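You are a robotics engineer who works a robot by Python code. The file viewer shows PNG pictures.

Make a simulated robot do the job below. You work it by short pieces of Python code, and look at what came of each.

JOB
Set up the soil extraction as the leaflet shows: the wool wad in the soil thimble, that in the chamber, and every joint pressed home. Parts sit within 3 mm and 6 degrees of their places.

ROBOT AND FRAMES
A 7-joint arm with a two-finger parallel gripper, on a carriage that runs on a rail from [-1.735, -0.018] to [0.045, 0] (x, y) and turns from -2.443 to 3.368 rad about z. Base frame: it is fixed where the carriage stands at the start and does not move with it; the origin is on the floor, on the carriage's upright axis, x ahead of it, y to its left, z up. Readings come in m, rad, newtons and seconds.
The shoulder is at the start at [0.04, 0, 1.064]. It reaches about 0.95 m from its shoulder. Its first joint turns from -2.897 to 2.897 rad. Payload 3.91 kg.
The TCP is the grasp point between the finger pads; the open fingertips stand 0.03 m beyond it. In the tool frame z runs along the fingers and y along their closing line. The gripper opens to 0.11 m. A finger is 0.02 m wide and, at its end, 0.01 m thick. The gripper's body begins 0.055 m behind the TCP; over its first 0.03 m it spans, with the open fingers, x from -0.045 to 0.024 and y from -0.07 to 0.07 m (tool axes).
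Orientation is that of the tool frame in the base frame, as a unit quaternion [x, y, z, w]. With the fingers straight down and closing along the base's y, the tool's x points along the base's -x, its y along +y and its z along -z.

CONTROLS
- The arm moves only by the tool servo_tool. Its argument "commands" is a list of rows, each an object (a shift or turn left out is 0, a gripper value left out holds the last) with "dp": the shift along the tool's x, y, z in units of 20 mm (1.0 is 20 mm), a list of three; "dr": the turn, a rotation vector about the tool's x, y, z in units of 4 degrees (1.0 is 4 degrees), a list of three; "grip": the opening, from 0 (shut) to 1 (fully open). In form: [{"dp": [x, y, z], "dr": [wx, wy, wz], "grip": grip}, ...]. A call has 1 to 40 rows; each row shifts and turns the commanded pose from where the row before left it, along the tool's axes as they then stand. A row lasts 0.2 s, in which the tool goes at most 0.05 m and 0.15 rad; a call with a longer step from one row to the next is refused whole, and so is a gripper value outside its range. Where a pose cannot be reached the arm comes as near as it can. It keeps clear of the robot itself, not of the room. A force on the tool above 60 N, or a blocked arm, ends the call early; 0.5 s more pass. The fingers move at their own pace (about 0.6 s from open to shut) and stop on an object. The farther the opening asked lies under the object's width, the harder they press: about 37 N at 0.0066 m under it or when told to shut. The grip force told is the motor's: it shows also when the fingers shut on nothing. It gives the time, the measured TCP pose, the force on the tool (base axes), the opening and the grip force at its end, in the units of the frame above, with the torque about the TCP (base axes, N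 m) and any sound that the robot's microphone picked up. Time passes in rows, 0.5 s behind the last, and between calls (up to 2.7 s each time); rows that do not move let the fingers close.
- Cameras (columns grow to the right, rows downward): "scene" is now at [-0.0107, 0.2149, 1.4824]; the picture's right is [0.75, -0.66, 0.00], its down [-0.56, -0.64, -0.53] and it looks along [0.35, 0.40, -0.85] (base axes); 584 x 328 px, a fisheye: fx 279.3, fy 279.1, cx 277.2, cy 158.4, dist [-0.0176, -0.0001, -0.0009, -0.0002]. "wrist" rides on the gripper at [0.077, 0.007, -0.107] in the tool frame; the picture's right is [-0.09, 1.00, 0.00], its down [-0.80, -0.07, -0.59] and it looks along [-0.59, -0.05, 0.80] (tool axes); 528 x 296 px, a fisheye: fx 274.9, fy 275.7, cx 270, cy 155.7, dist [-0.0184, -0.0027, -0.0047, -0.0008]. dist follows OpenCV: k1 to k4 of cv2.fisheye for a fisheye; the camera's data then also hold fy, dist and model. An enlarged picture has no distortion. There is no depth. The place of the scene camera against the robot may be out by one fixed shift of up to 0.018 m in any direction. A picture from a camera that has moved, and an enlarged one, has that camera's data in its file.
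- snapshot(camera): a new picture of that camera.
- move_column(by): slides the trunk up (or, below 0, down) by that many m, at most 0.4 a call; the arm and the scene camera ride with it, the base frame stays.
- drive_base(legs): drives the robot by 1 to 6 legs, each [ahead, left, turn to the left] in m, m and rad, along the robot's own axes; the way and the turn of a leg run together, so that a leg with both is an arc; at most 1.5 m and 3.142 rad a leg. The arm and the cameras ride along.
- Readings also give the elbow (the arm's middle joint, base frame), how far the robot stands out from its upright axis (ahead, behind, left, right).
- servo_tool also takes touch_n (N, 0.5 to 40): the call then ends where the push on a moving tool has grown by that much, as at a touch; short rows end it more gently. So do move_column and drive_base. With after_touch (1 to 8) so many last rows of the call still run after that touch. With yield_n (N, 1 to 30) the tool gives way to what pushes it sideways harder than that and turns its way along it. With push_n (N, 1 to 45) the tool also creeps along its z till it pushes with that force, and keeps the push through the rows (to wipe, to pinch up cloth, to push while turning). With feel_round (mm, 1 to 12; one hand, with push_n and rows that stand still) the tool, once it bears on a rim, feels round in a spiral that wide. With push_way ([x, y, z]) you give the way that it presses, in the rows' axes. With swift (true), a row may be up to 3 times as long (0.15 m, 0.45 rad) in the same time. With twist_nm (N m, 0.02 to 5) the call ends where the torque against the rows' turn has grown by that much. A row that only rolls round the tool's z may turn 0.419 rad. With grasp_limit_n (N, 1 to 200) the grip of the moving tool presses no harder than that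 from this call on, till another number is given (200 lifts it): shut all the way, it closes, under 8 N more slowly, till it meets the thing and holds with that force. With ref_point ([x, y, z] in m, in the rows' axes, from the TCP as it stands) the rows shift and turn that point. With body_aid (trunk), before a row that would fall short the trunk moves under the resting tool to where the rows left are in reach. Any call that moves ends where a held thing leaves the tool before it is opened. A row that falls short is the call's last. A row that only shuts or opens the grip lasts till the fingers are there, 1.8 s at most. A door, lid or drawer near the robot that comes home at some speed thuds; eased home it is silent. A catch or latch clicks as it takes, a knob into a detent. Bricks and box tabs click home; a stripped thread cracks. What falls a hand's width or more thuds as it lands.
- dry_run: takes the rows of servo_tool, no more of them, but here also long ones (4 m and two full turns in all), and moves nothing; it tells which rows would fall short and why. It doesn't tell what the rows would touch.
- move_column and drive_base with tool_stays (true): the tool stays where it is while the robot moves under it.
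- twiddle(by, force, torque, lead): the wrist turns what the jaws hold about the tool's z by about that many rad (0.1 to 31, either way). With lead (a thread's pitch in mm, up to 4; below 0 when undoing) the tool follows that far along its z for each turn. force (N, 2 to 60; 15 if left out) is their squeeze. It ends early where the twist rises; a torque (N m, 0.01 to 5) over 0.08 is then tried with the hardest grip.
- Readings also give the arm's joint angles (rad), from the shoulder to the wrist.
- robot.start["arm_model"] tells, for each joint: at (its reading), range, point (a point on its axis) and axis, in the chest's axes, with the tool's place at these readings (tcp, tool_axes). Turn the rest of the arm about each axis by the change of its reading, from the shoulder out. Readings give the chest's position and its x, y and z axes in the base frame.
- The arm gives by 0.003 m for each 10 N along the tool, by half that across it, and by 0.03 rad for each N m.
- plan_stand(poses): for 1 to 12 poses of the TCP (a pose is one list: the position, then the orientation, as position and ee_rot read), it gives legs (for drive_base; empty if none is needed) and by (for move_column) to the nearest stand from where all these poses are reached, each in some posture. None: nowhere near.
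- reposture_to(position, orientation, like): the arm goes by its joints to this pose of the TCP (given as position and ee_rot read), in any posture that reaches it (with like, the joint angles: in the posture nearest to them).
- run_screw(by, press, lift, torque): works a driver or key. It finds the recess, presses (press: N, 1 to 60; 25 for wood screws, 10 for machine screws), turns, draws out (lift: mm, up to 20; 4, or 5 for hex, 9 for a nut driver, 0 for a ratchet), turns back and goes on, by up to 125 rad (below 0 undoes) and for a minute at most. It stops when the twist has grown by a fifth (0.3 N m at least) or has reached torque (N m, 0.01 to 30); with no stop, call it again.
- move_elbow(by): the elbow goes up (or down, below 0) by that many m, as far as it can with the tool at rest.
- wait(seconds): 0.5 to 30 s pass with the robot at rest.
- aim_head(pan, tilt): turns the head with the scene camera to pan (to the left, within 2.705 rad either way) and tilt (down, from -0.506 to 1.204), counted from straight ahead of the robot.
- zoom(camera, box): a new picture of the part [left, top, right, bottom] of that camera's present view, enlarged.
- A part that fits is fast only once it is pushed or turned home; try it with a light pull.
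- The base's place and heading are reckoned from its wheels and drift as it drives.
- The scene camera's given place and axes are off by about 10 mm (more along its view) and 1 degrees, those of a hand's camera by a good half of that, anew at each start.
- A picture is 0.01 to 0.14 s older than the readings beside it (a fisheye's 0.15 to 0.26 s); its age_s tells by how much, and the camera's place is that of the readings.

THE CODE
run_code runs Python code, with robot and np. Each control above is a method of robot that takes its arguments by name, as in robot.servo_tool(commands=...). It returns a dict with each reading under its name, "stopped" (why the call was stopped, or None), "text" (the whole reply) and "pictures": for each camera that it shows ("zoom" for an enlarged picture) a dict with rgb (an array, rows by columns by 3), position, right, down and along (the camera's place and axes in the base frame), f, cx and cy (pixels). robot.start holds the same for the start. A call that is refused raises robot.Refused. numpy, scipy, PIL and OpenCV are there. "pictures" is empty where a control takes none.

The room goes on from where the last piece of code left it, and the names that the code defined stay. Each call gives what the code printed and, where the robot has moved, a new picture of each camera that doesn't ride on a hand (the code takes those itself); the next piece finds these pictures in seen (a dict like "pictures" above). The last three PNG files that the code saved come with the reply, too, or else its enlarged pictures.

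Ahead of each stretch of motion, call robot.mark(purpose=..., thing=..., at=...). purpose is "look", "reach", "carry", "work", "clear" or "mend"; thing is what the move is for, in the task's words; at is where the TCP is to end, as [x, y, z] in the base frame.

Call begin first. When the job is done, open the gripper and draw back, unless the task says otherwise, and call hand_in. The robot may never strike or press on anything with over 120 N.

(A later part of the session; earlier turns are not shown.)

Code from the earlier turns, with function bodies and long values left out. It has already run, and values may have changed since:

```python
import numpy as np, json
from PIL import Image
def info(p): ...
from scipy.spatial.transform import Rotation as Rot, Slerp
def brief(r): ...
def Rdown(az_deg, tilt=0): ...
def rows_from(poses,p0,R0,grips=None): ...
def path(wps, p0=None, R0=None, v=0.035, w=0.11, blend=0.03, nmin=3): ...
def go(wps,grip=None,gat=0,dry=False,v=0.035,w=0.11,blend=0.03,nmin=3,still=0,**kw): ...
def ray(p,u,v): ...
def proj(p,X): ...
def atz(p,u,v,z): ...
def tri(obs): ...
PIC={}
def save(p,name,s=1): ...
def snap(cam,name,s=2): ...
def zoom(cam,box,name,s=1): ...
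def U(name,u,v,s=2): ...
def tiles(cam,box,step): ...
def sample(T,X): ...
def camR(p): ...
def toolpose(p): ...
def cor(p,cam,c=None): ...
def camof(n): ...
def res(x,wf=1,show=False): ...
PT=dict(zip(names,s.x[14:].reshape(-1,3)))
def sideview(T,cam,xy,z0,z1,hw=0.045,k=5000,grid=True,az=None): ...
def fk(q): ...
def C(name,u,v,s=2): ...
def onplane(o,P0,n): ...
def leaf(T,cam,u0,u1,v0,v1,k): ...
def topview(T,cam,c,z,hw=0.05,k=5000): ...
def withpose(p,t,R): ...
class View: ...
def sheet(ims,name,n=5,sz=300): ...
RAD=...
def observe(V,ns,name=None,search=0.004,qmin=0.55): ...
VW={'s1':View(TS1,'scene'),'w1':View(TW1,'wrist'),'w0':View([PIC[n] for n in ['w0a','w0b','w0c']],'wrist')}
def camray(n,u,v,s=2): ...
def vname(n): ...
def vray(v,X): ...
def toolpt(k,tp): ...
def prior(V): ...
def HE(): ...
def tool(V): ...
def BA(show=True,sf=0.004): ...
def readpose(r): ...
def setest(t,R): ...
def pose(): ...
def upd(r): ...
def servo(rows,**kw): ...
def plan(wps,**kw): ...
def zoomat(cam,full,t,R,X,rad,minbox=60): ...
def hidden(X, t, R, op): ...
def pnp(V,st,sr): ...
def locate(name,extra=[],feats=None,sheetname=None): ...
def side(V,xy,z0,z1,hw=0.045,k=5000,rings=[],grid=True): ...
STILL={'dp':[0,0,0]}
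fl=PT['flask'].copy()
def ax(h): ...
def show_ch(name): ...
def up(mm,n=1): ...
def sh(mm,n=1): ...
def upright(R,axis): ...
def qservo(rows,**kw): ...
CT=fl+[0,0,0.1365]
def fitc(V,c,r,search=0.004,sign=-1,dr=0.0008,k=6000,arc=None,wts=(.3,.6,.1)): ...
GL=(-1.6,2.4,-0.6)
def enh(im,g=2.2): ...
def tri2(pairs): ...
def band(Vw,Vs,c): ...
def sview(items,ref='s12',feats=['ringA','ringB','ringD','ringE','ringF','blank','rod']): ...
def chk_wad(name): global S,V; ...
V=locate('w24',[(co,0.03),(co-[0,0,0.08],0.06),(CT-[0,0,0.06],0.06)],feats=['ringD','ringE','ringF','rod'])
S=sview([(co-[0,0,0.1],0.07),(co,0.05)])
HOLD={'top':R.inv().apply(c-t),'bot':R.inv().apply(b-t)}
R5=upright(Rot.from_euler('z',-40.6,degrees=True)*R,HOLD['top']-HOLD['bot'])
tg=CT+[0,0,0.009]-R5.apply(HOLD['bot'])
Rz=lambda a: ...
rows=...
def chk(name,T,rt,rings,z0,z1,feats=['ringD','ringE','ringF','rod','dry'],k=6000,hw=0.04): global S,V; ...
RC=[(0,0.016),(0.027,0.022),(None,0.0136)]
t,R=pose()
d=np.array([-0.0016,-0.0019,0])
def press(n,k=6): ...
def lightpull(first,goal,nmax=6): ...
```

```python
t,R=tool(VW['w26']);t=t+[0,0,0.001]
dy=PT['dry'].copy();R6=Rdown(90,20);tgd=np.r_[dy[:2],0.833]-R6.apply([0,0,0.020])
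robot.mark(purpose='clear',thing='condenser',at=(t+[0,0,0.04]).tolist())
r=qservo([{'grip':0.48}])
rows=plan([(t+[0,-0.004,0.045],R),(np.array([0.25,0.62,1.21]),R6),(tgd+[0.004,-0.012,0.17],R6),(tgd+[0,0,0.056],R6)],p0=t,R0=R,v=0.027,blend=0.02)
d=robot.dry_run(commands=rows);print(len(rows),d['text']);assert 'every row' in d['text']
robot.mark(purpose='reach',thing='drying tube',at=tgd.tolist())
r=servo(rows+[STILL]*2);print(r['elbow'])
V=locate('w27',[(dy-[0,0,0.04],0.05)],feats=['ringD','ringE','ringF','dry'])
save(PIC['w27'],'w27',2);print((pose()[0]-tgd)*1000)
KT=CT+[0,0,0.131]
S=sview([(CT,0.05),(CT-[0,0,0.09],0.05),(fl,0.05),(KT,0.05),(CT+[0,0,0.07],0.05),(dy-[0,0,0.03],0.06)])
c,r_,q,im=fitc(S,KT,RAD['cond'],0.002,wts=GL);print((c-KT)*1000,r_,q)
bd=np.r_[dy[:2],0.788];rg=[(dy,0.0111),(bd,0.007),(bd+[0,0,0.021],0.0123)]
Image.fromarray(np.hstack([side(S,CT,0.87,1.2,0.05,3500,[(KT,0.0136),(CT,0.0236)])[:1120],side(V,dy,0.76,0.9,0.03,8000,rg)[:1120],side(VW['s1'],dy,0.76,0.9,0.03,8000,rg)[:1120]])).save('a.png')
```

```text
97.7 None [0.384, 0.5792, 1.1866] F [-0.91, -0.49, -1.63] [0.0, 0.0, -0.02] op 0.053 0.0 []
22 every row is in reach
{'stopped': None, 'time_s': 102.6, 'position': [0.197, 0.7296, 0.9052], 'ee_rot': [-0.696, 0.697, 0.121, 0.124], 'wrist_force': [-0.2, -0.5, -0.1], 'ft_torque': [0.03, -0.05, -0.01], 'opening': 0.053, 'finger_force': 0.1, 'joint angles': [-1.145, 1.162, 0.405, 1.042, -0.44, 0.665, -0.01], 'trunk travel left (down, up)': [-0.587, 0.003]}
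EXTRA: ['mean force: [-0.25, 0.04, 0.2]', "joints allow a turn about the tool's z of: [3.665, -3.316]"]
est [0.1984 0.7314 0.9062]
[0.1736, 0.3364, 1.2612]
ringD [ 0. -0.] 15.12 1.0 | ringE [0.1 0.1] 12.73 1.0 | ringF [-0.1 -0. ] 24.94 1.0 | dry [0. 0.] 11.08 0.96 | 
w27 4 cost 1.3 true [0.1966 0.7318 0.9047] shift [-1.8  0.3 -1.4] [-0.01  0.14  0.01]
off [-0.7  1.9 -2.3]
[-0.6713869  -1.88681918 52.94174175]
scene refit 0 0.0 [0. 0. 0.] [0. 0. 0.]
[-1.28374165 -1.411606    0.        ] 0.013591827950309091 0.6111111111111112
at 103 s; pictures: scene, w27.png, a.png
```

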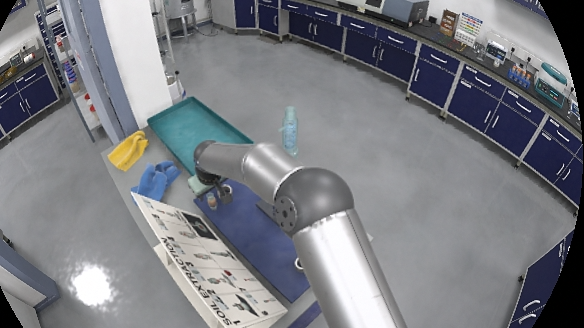

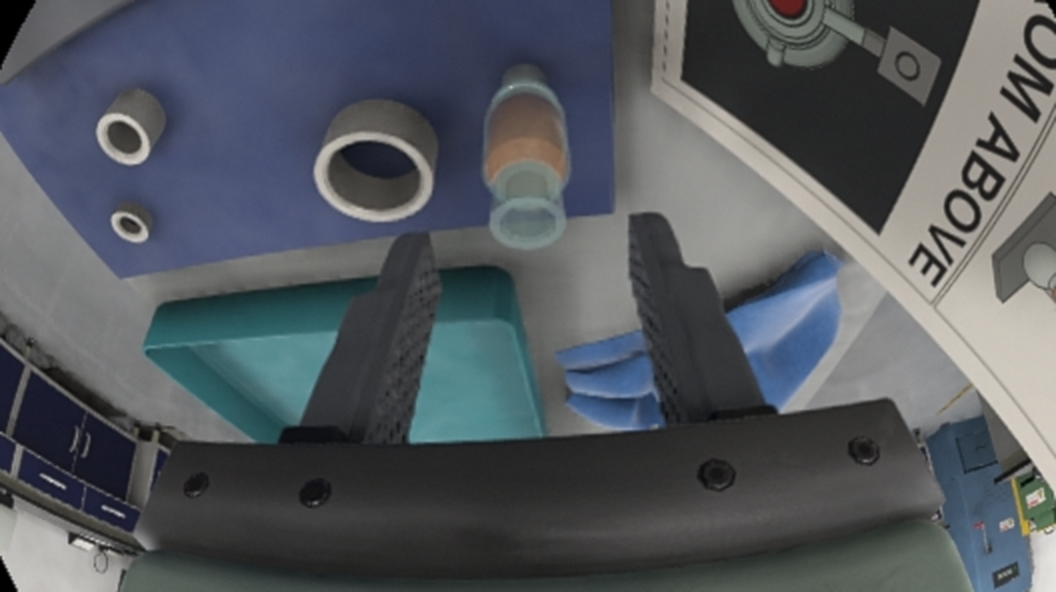

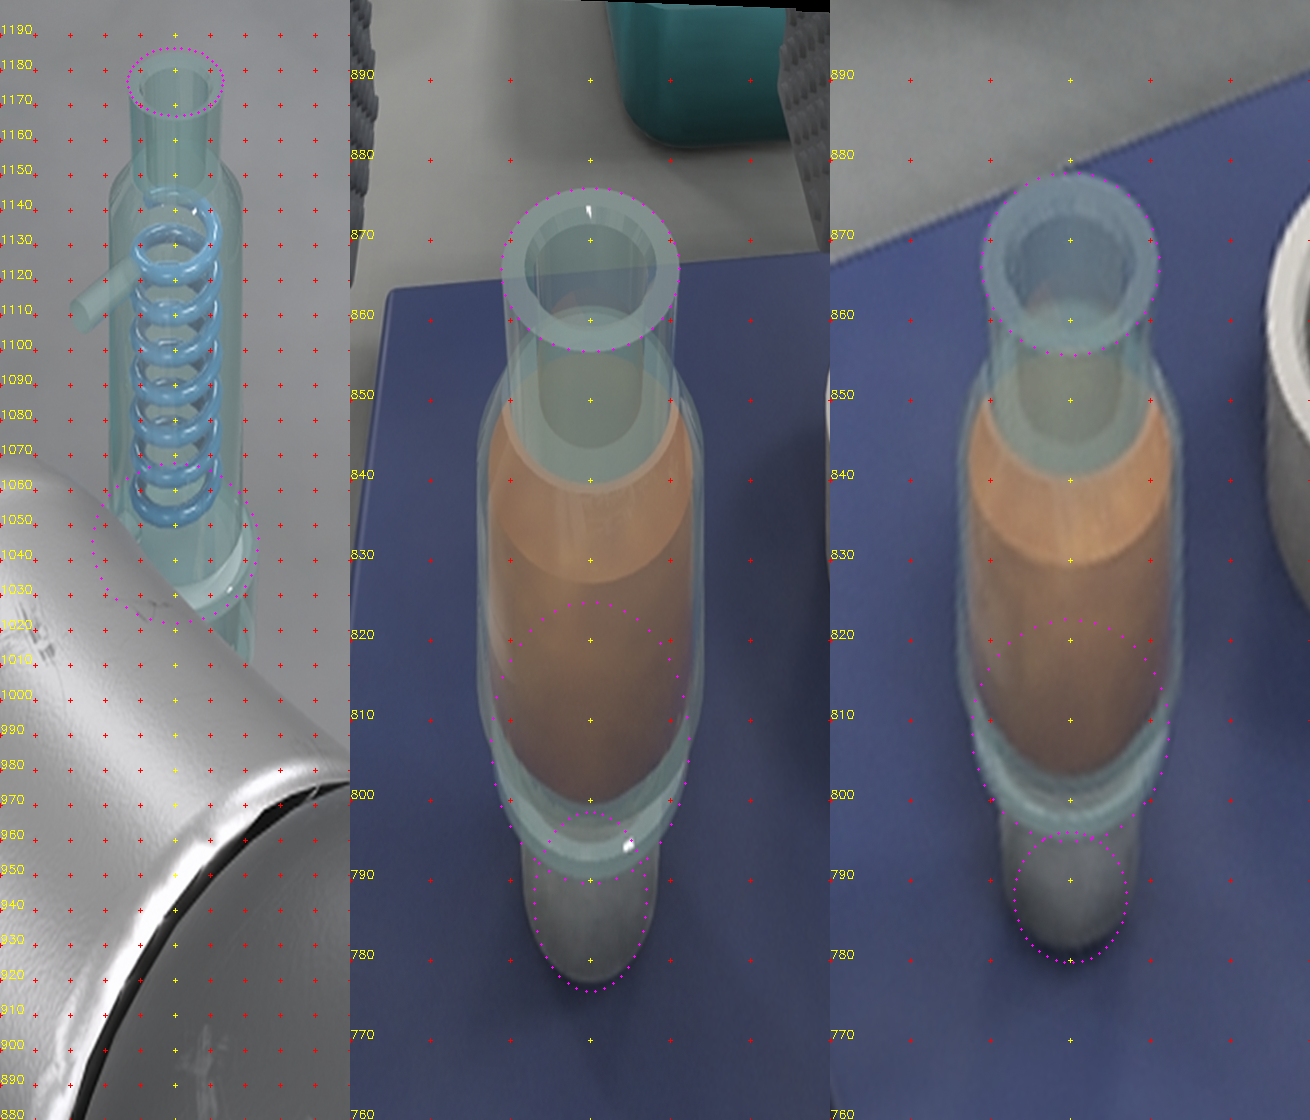

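```python
VW['s12'].R=VW['s12'].R*Rot.from_rotvec(np.radians([0.092,0.01,0.01]));VW['s12'].t=VW['s12'].t+[0,0,0.0001]
r=qservo(plan([(tgd+[0,0,0.001],R6)],v=0.014)+[STILL,{'grip':0.0},STILL],grasp_limit_n=25)
V=locate('w28',[(dy-[0,0,0.04],0.05)],feats=['ringD','ringE','ringF'])
t,R=pose();c,r_,q,im=fitc(V,dy,RAD['dry'],dr=0.0002,wts=GL,sign=0);print((t-tgd)*1000,(c-dy)*1000,r_,q,R.inv().apply(c-t))
rg=[(c,0.0111),(bd,0.0065),(bd+[0,0,0.021],0.0123)]
Image.fromarray(side(V,dy,0.76,0.9,0.03,8000,rg)).save('a.png')
```

```text
105.5 None [0.1987, 0.7333, 0.8537] F [-0.22, -0.07, 0.0] [0.01, -0.01, 0.0] op 0.027 21.7 []
ringD [ 0.1 -0. ] 15.12 1.0 | ringE [0. 0.] 12.72 1.0 | ringF [-0. -0.] 24.94 0.9 | 
w28 3 cost 0.5 true [0.1983 0.736  0.8521] shift [-0.   0.6 -0.4] [0.01 0.07 0.01]
off [-0.7  2.5 -2.7]
[1.02096449 2.3822315  0.32418219] [1.75742506 0.34699475 0.        ] 0.011259141826107778 0.6888888888888889 [-0.00970127 -0.00075456 -0.01258579]
at 106 s; pictures: scene, a.png
```

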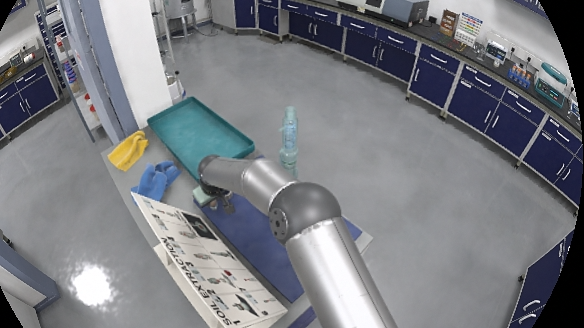

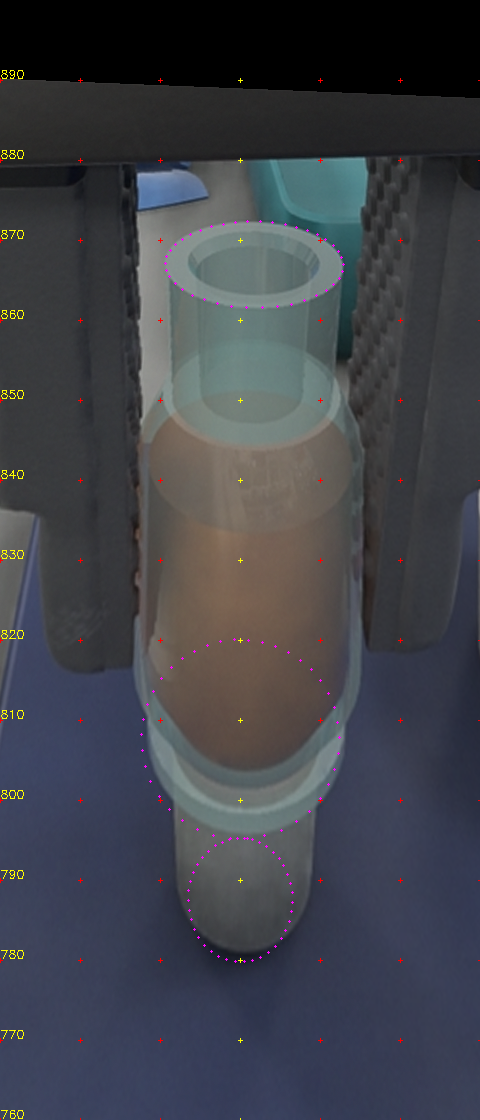

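```python
HOLD={'top':R.inv().apply(dy-t),'bot':R.inv().apply(bd-t)};HOLD['top'][1]=HOLD['bot'][1]=0
R7=upright(R,HOLD['top']-HOLD['bot']);tg=KT+[0,0,0.009]-R7.apply(HOLD['bot'])
rows=plan([(t+[0,0,0.05],R),(np.array([0.215,0.665,1.15]),R7),(np.r_[0.29,0.61,tg[2]+0.018],R7),(tg+[0,0,0.015],R7),(tg,R7)],v=0.026,blend=0.05)
d=robot.dry_run(commands=rows);print(len(rows),d['text']);assert 'every row' in d['text']
robot.mark(purpose='carry',thing='drying tube',at=(tg-[0,0,0.028]).tolist())
r=servo(rows+[STILL]*3)
RD=[(0,0.006),(0.021,0.0123),(None,0.0111)]
b,tp_=chk('w29',KT,0.0136,RD,-0.04,0.11,k=8000,hw=0.03,feats=['ringF','ringD','ringE'])
save(PIC['w29'],'w29',2)
```

```text
25 every row is in reach
{'stopped': None, 'time_s': 111.2, 'position': [0.3844, 0.5799, 1.2555], 'ee_rot': [0.698, -0.696, -0.121, -0.12], 'wrist_force': [-0.1, 0.0, -0.8], 'ft_torque': [-0.01, 0.0, -0.01], 'opening': 0.027, 'finger_force': 21.9, 'joint angles': [-0.689, 0.686, 0.588, 0.979, -0.216, 1.251, -0.428], 'trunk travel left (down, up)': [-0.587, 0.003]}
EXTRA: ['mean force: [-0.47, 0.3, -0.81]', "joints allow a turn about the tool's z of: [3.665, -2.793]"]
est [0.3836 0.5824 1.2539]
ringF [0. 0.] 24.92 1.0 | ringD [-0.8  0.1] 14.56 0.32 | ringE [0.7 1.7] 12.7 0.14 | 
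w29 1 cost 0.7 true [0.3845 0.5824 1.2553] shift [0.9 0.1 1.4] [ 0.05 -0.04 -0.03]
off [ 0.2  2.6 -1.2]
scene refit 7 1.2 [-0.  -0.1  0.2] [0.01 0.   0.01]
bot-T [-0.48  0.82 14.26] top-T [-0.39  1.26 93.53]
at 111 s; pictures: scene, a.png, w29.png
```

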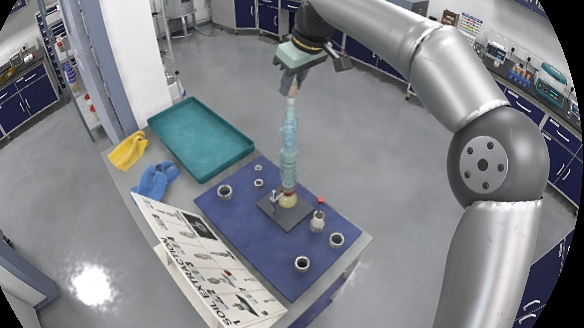

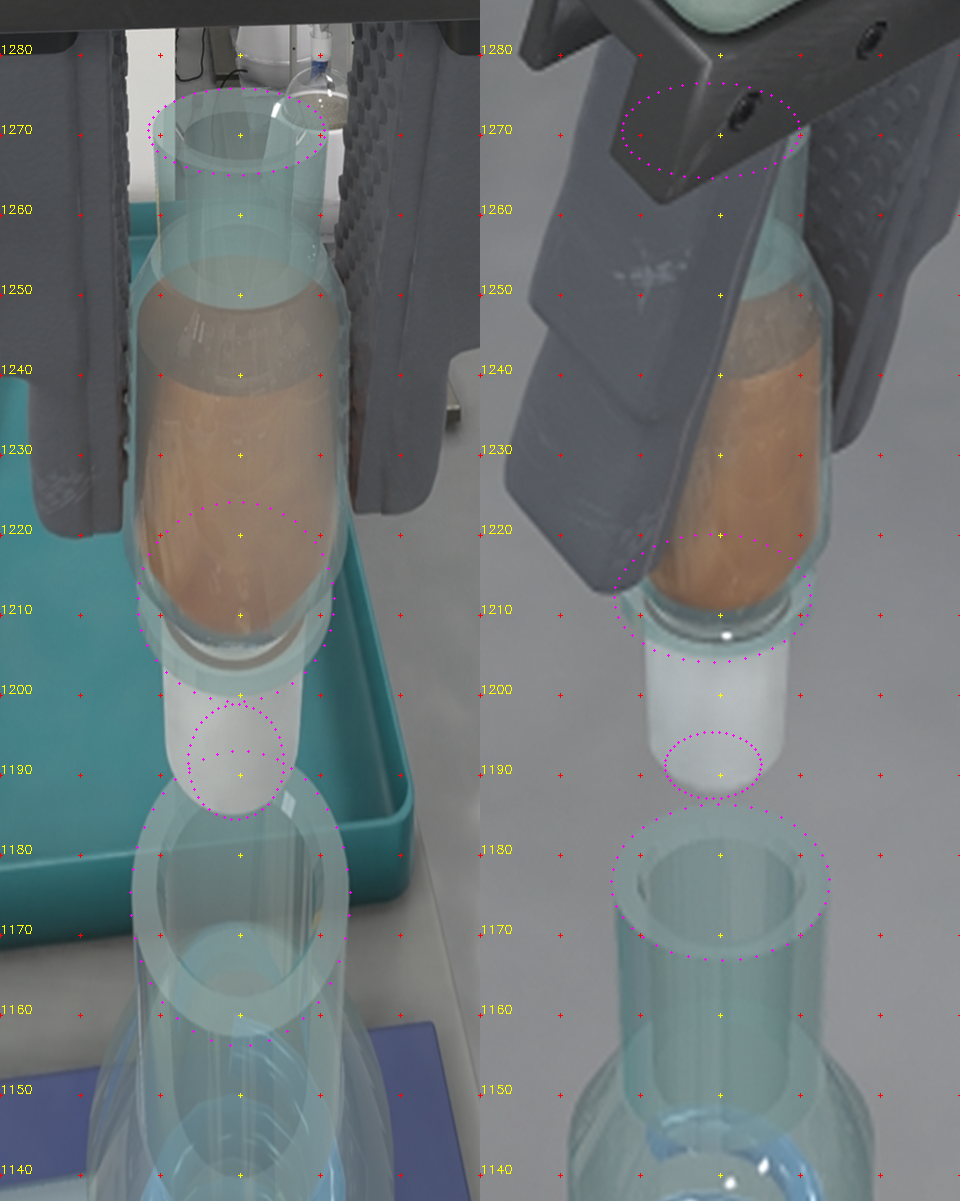

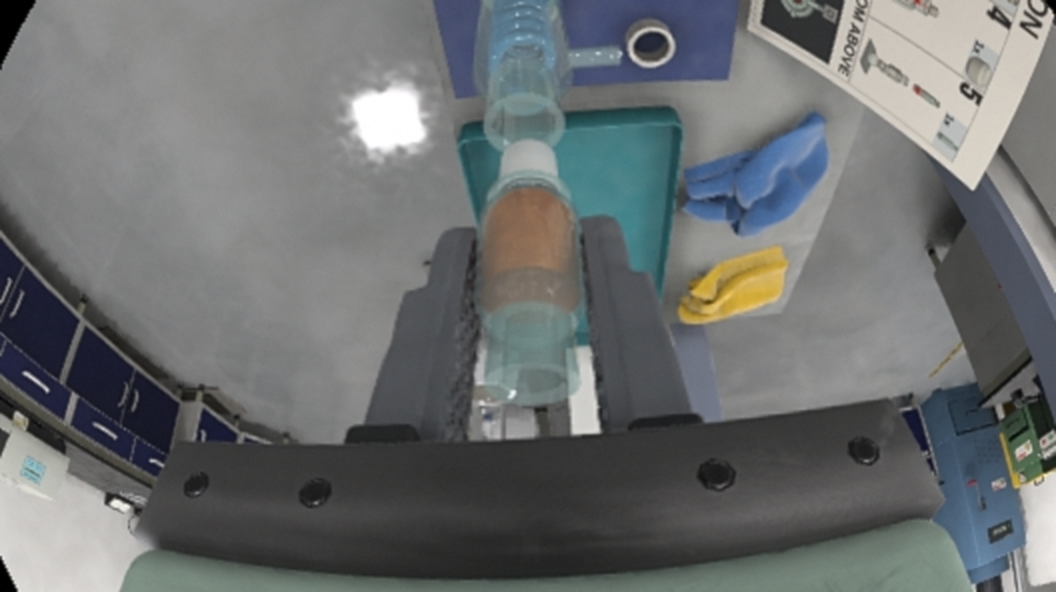

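```python
t,R=pose();HOLD['top'][1]=-0.0004;HOLD['bot'][1]=0.0005
R7=upright(R,HOLD['top']-HOLD['bot']);b=t+R.apply(HOLD['bot']);t1=b+[0.0008,0.0002,0]-R7.apply(HOLD['bot'])
r=qservo(plan([(t1-[0,0,0.009],R7),(t1-[0,0,0.037],R7)],v=0.004,blend=0.003),touch_n=4)
b,tp_=chk('w30',KT,0.0136,RD,-0.06,0.08,k=8000,hw=0.03,feats=['ringF'])
```

```text
114.1 stopped in row 12: the force on the tool changed by as much as was asked; the commanded pose now lies on the row's line, as far along as the tool got [0.3845, 0.5797, 1.2212] F [-3.0, -0.5, -0.2] [0.03, 0.08, 0.03] op 0.0265 22.0 ['heard: snap']
ringF [0. 0.] 24.98 1.0 | 
w30 1 cost 0.1 true [0.3851 0.5821 1.2208] shift [ 0.4 -0.4  0.1] [-0.02 -0.02 -0.01]
off [ 0.6  2.2 -1.2]
scene refit 7 1.1 [-0.   0.   0.1] [-0.   -0.01 -0.  ]
bot-T [  0.42   0.56 -20.26] top-T [ 0.48  0.86 59.01]
at 114 s; pictures: scene, a.png
```

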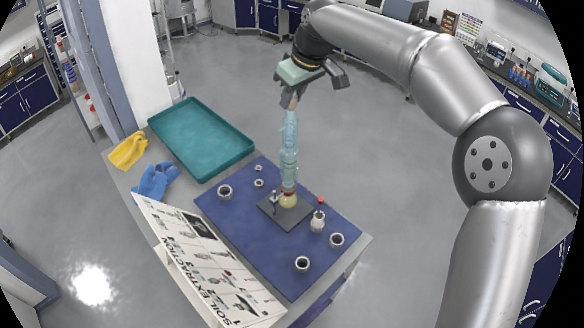

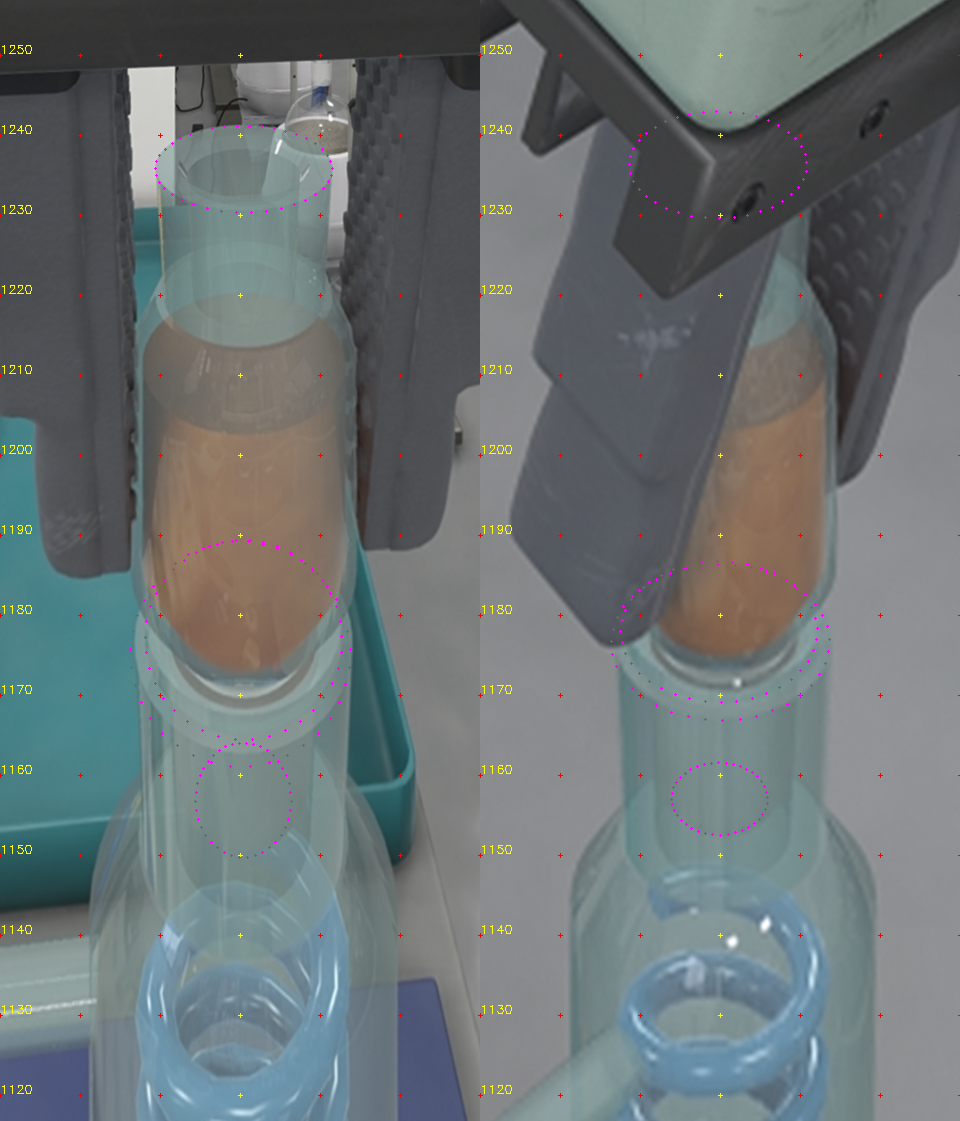

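```python
robot.mark(purpose='work',thing='drying tube',at=pose()[0].tolist())
r=qservo(sh([-0.35,0,0])+[STILL]*5,push_n=12,push_way=pose()[1].inv().apply([0,0,-1]).tolist());print(r['wrist_force'])
r=lightpull([0,0.2,6],-2.3)
```

```text
115.5 None [0.3842, 0.5793, 1.2212] F [-1.79, 0.74, 11.32] [-0.02, 0.18, 0.06] op 0.0265 21.0 []
[-1.4, 1.1, 11.1]
117.0 None [0.3844, 0.5796, 1.2212] F [-2.6, 0.25, 2.32] [0.02, 0.16, 0.02] op 0.0265 21.2 []
[-0.21  0.02  1.52]
118.1 None [0.3845, 0.5797, 1.2212] F [-2.66, -0.4, -1.53] [0.06, 0.11, 0.04] op 0.0265 21.5 []
[-0.21 -0.03  0.6 ]
119.2 None [0.3843, 0.5799, 1.2212] F [-1.5, -0.8, -4.98] [0.04, 0.11, 0.01] op 0.0265 21.7 []
at 119 s; pictures: scene
```

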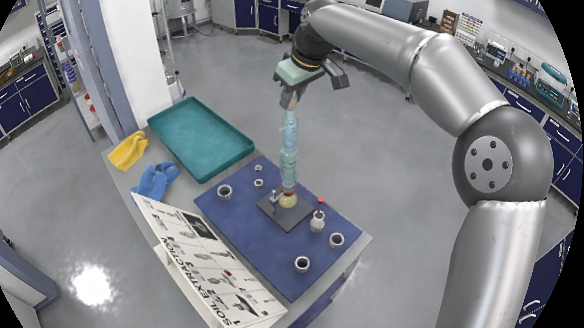

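```python
t,R=tool(VW['w30']);t=t+[0,0,0.002];DT=KT+[0,0,0.0592]
cp=PT['cap'].copy();RAD['cap']=0.0092;R8=Rdown(120,20);tgp=cp-[0,0,0.0045]-R8.apply([0,0,0.026])
robot.mark(purpose='clear',thing='drying tube',at=(t+[0,-0.06,0.025]).tolist())
r=qservo([{'grip':0.48}])
ps,p0,R0=path([(t+[0,-0.065,0.028],R),(np.array([0.455,0.48,1.18]),Rdown(108,20)),(tgp+[0.004,-0.012,0.13],R8),(tgp+[0,0,0.026],R8)],p0=t,R0=R,v=0.027,blend=0.02)
g=[None]*len(ps);g[10]=0.36;rows=rows_from(ps,p0,R0,g)
d=robot.dry_run(commands=rows);print(len(rows),d['text']);assert 'every row' in d['text']
robot.mark(purpose='reach',thing='red cap',at=tgp.tolist())
r=servo(rows+[STILL]*2);print(r['elbow'])
V=locate('w31',[(cp,0.03)],feats=['ringD','ringE','ringF','cap','blank'],sheetname='b')
save(PIC['w31'],'w31',2);print((pose()[0]-tgp)*1000)
S=sview([(KT,0.05),(DT,0.05),(cp,0.06)])
c,r_,q,im=fitc(S,DT,RAD['dry'],0.002,wts=GL);print((c-DT)*1000,r_,q)
bc=np.r_[cp[:2],0.788];rg=[(cp,0.0092),(bc,0.0048),(bc+[0,0,0.010],0.010)]
Image.fromarray(np.hstack([side(W,cp,0.765,0.845,0.02,12000,rg)[:960] for W in [V,S,VW['s1'],VW['w2']]])).save('a.png')
```

```text
120.7 None [0.3841, 0.5799, 1.2213] F [-0.06, -0.12, -0.59] [0.0, 0.01, 0.0] op 0.0524 0.1 []
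21 every row is in reach
{'stopped': None, 'time_s': 125.3, 'position': [0.4803, 0.51, 0.8548], 'ee_rot': [0.852, -0.494, -0.15, -0.089], 'wrist_force': [1.4, -0.1, -0.1], 'ft_torque': [0.02, 0.0, 0.02], 'opening': 0.0394, 'finger_force': 0.1, 'joint angles': [-0.45, 1.232, 0.588, 1.169, -0.298, 0.768, -1.225], 'trunk travel left (down, up)': [-0.587, 0.003]}
EXTRA: ['mean force: [0.04, -0.11, 0.13]', "joints allow a turn about the tool's z of: [4.887, -2.094]"]
est [0.4811 0.5116 0.8548]
[0.3615, 0.1807, 1.2395]
cap [-0.  0.] 9.09 0.89 | blank [ 0. -0.] 15.65 0.98 | 
w31 2 cost 1.3 true [0.4818 0.5102 0.8531] shift [ 0.7 -1.4 -1.8] [-0.06 -0.02 -0.03]
off [ 1.3  0.7 -2.9]
[ 3.01831354 -1.64272482 23.44170226]
scene refit 7 1.0 [0.  0.1 0.1] [ 0.  0. -0.]
[-0.65029147 -0.83106332  0.        ] 0.011082862162171789 0.6666666666666666
at 125 s; pictures: scene, b.png, w31.png, a.png
```

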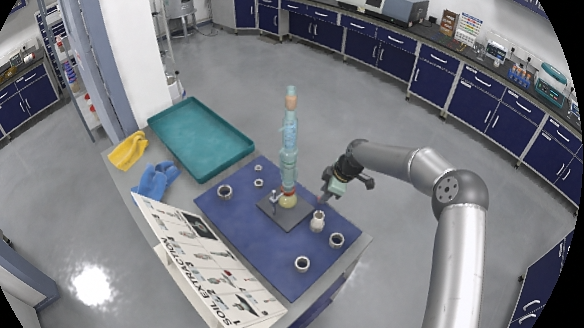

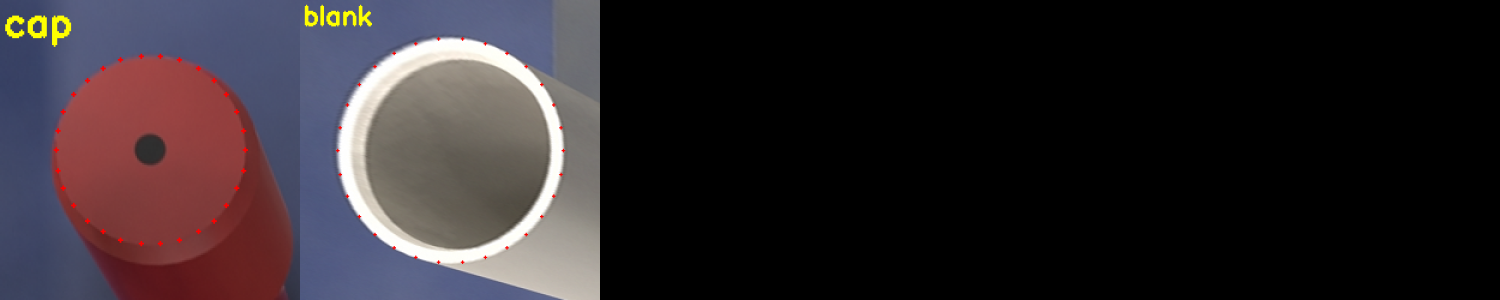

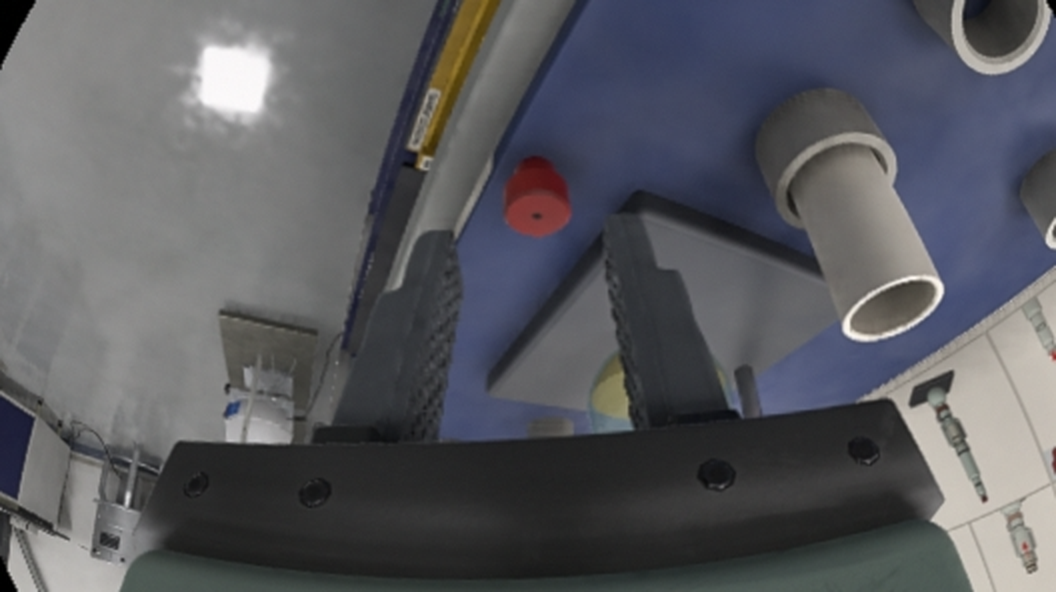

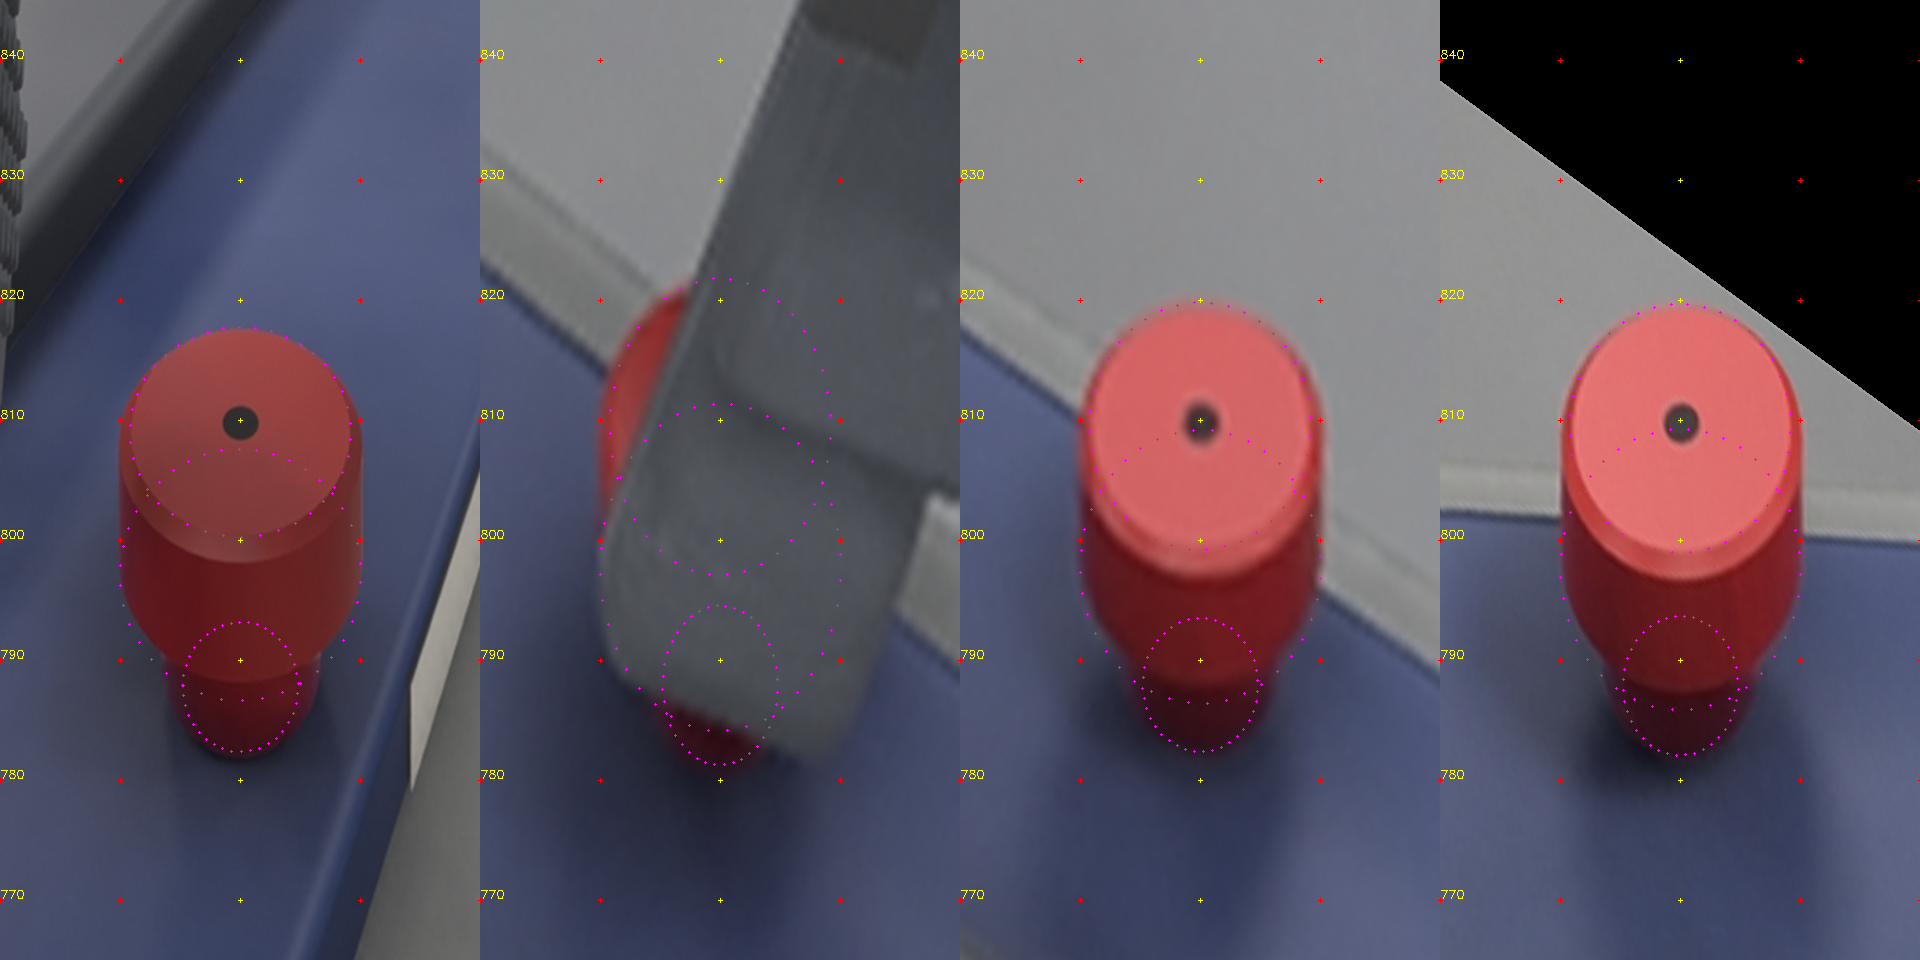

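```python
tgp=cp-[0,0,0.0034]-R8.apply([0,0,0.026])
r=qservo(plan([(tgp+[0.0005,-0.0003,0],R8)],v=0.010)+[STILL]*2)
V=locate('w32',[(cp,0.03)],feats=['cap','blank']);t,R=pose();e=(t-tgp)*1000;print(e,R.inv().apply(e))
```

```text
126.8 None [0.4768, 0.5094, 0.8336] F [-0.12, -0.12, -0.16] [0.0, 0.0, 0.01] op 0.0394 0.1 []
cap [-0.  0.] 9.1 0.93 | blank [ 0. -0.] 15.63 0.79 | 
w32 2 cost 0.7 true [0.4787 0.5115 0.831 ] shift [ 0.2  0.1 -0.9] [-0.05  0.02 -0.05]
off [ 1.5  0.9 -3.8]
[-0.06037245 -0.3642672   0.32199007] [ 0.15698395  0.23309277 -0.40129394]
at 127 s; pictures: scene, 596_zoom.png, 597_zoom.png, 598_zoom.png
```

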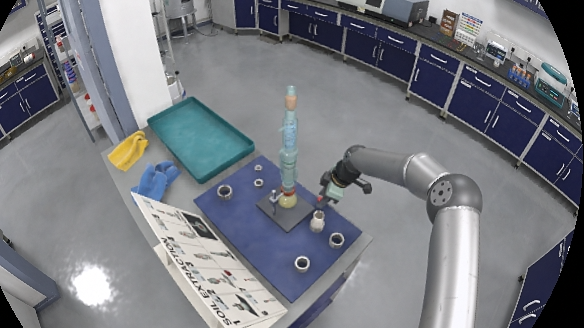

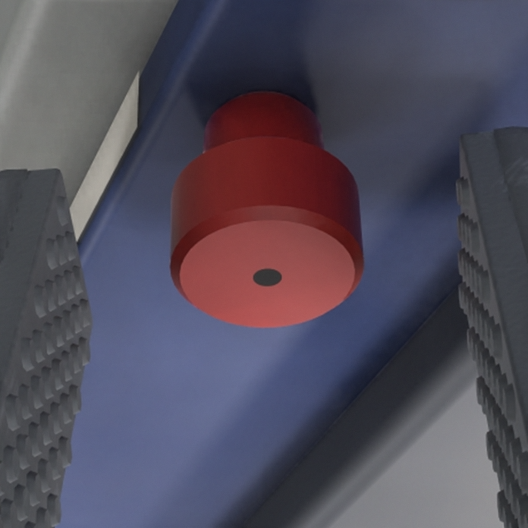

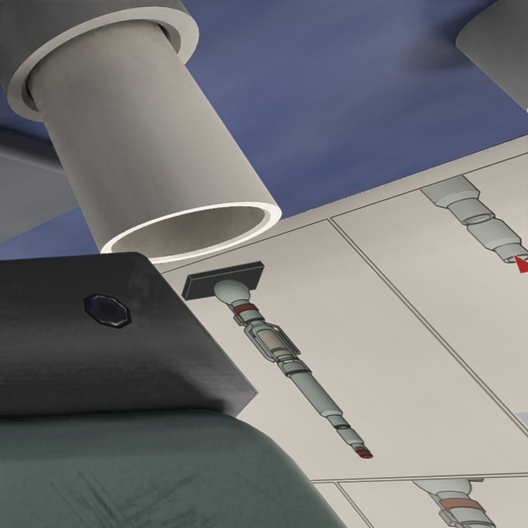

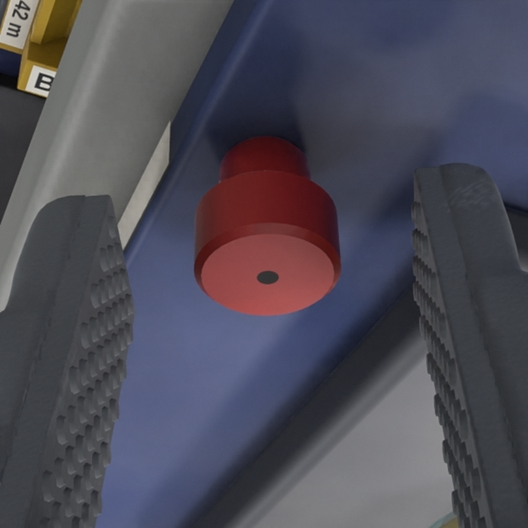

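```python
r=qservo([{'grip':0.0},STILL],grasp_limit_n=20)
V=locate('w33',[(cp,0.03)],feats=['blank']);setest(t,R);V.t,V.R=VW['w32'].t,VW['w32'].R
c,r_,q,im=fitc(V,cp,0.0091,dr=0.0002);print((c-cp)*1000,r_,q)
Image.fromarray(side(V,cp,0.765,0.845,0.025,12000,rg)).save('b.png')
assert 0.016<r['opening']<0.022 and np.linalg.norm(c-cp)<0.0015
HOLD={'top':R.inv().apply(c-t),'bot':R.inv().apply(c-[0,0,0.0217]-t)}
R9=upright(Rdown(90,20),HOLD['top']-HOLD['bot']);tg=DT+[0,0,0.007]-R9.apply(HOLD['bot'])
rows=plan([(t+[0,0,0.04],R),(np.array([0.475,0.49,1.02]),R8),(np.array([0.44,0.50,tg[2]-0.03]),Rdown(100,20)),(tg+[0.01,-0.025,0.014],R9),(tg+[0,0,0.010],R9),(tg,R9)],v=0.026,blend=0.04)
d=robot.dry_run(commands=rows);print(len(rows),d['text']);assert 'every row' in d['text']
robot.mark(purpose='carry',thing='red cap',at=(tg-[0,0,0.019]).tolist())
r=servo(rows+[STILL]*3)
RP=[(0,0.0052),(0.0117,0.0101),(None,0.0091)]
b,tp_=chk('w34',DT,0.0111,RP,-0.035,0.055,k=12000,hw=0.025,feats=['ringF'])
```

```text
128.4 None [0.4768, 0.5094, 0.8336] F [0.23, -0.05, -0.18] [0.03, 0.02, 0.0] op 0.0187 18.1 []
blank [ 0. -0.] 15.62 0.81 | 
w33 1 cost 0.1 true [0.4789 0.5122 0.8312] shift [0.2 0.7 0.1] [ 0.    0.   -0.01]
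off [ 1.7  1.6 -3.7]
[-0.10523677  0.22569218  0.        ] 0.009126679094740846 0.8111111111111111
24 every row is in reach
{'stopped': None, 'time_s': 133.9, 'position': [0.3847, 0.5777, 1.2888], 'ee_rot': [0.699, -0.694, -0.121, -0.124], 'wrist_force': [-0.3, 0.3, 0.0], 'ft_torque': [0.03, 0.01, -0.01], 'opening': 0.0187, 'finger_force': 17.8, 'joint angles': [-0.714, 0.679, 0.565, 0.887, -0.202, 1.333, -0.443], 'trunk travel left (down, up)': [-0.587, 0.003]}
EXTRA: ['mean force: [0.36, 0.07, -0.03]', "joints allow a turn about the tool's z of: [3.665, -2.793]"]
est [0.3868 0.5779 1.2859]
ringF [ 0. -0.] 24.91 1.0 | 
w34 1 cost 1.4 true [0.3859 0.5783 1.2882] shift [-0.8  0.4  2.4] [0.09 0.08 0.02]
off [ 0.7  1.2 -1.5]
scene refit 7 1.1 [-0.  -0.   0.1] [0.01 0.   0.  ]
bot-T [1.18 2.02 9.06] top-T [ 1.21  2.01 30.76]
at 134 s; pictures: scene, b.png, a.png
```

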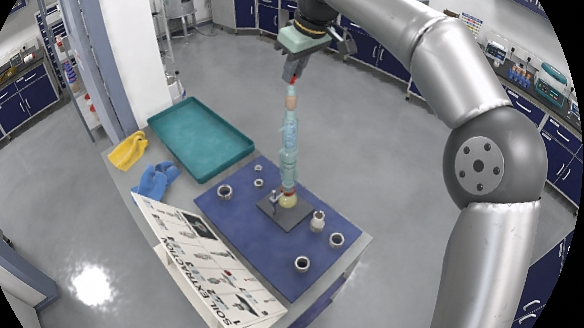

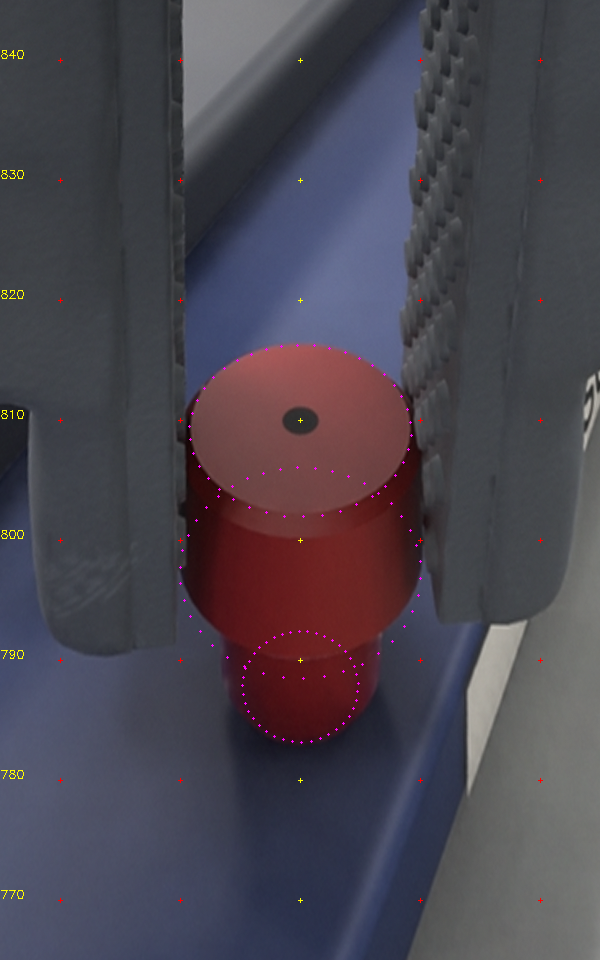

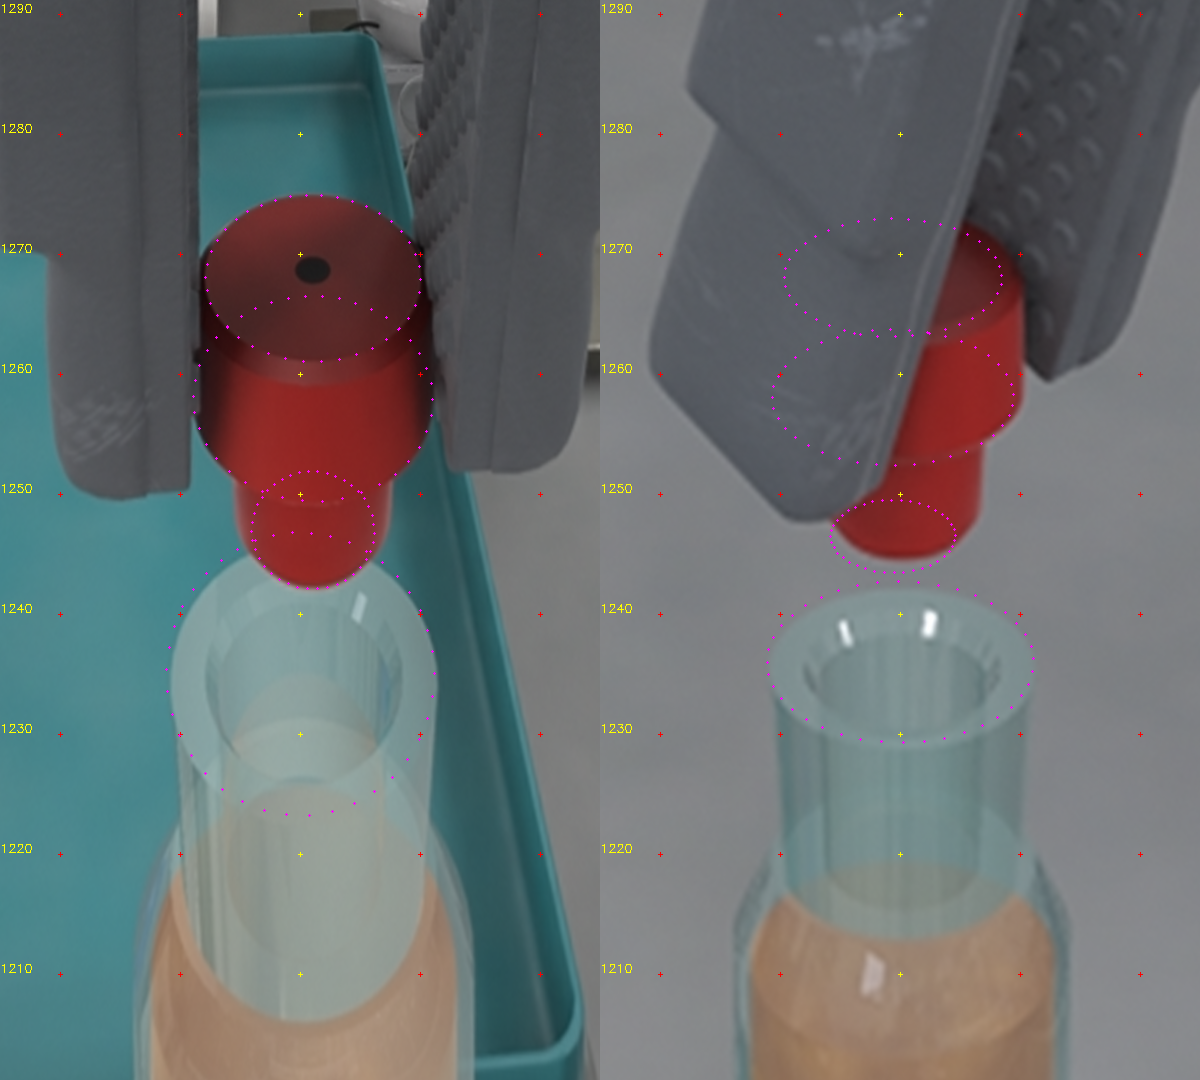

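```python
t,R=pose();d=np.array([-0.0006,-0.0004,0])
r=qservo(plan([(t+d-[0,0,0.005],R),(t+d-[0,0,0.025],R)],v=0.0035,blend=0.003),touch_n=4)
b,tp_=chk('w35',DT,0.0111,RP,-0.045,0.035,k=12000,hw=0.025,feats=['ringF'])
```

```text
135.9 stopped in row 7: the force on the tool changed by as much as was asked; the commanded pose now lies on the row's line, as far along as the tool got [0.3852, 0.5774, 1.2752] F [-0.4, -1.2, -0.4] [-0.05, 0.06, -0.02] op 0.0187 17.6 []
ringF [ 0. -0.] 24.99 1.0 | 
w35 1 cost 0.0 true [0.3853 0.5787 1.2749] shift [ 0.1 -0.1  0.2] [-0. -0. -0.]
off [ 0.7  1.1 -1.3]
scene refit 7 1.2 [-0.1 -0.1  0.2] [0.01 0.   0.  ]
bot-T [ 0.57  2.36 -4.32] top-T [ 0.58  2.4  17.38]
at 136 s; pictures: scene, a.png
```

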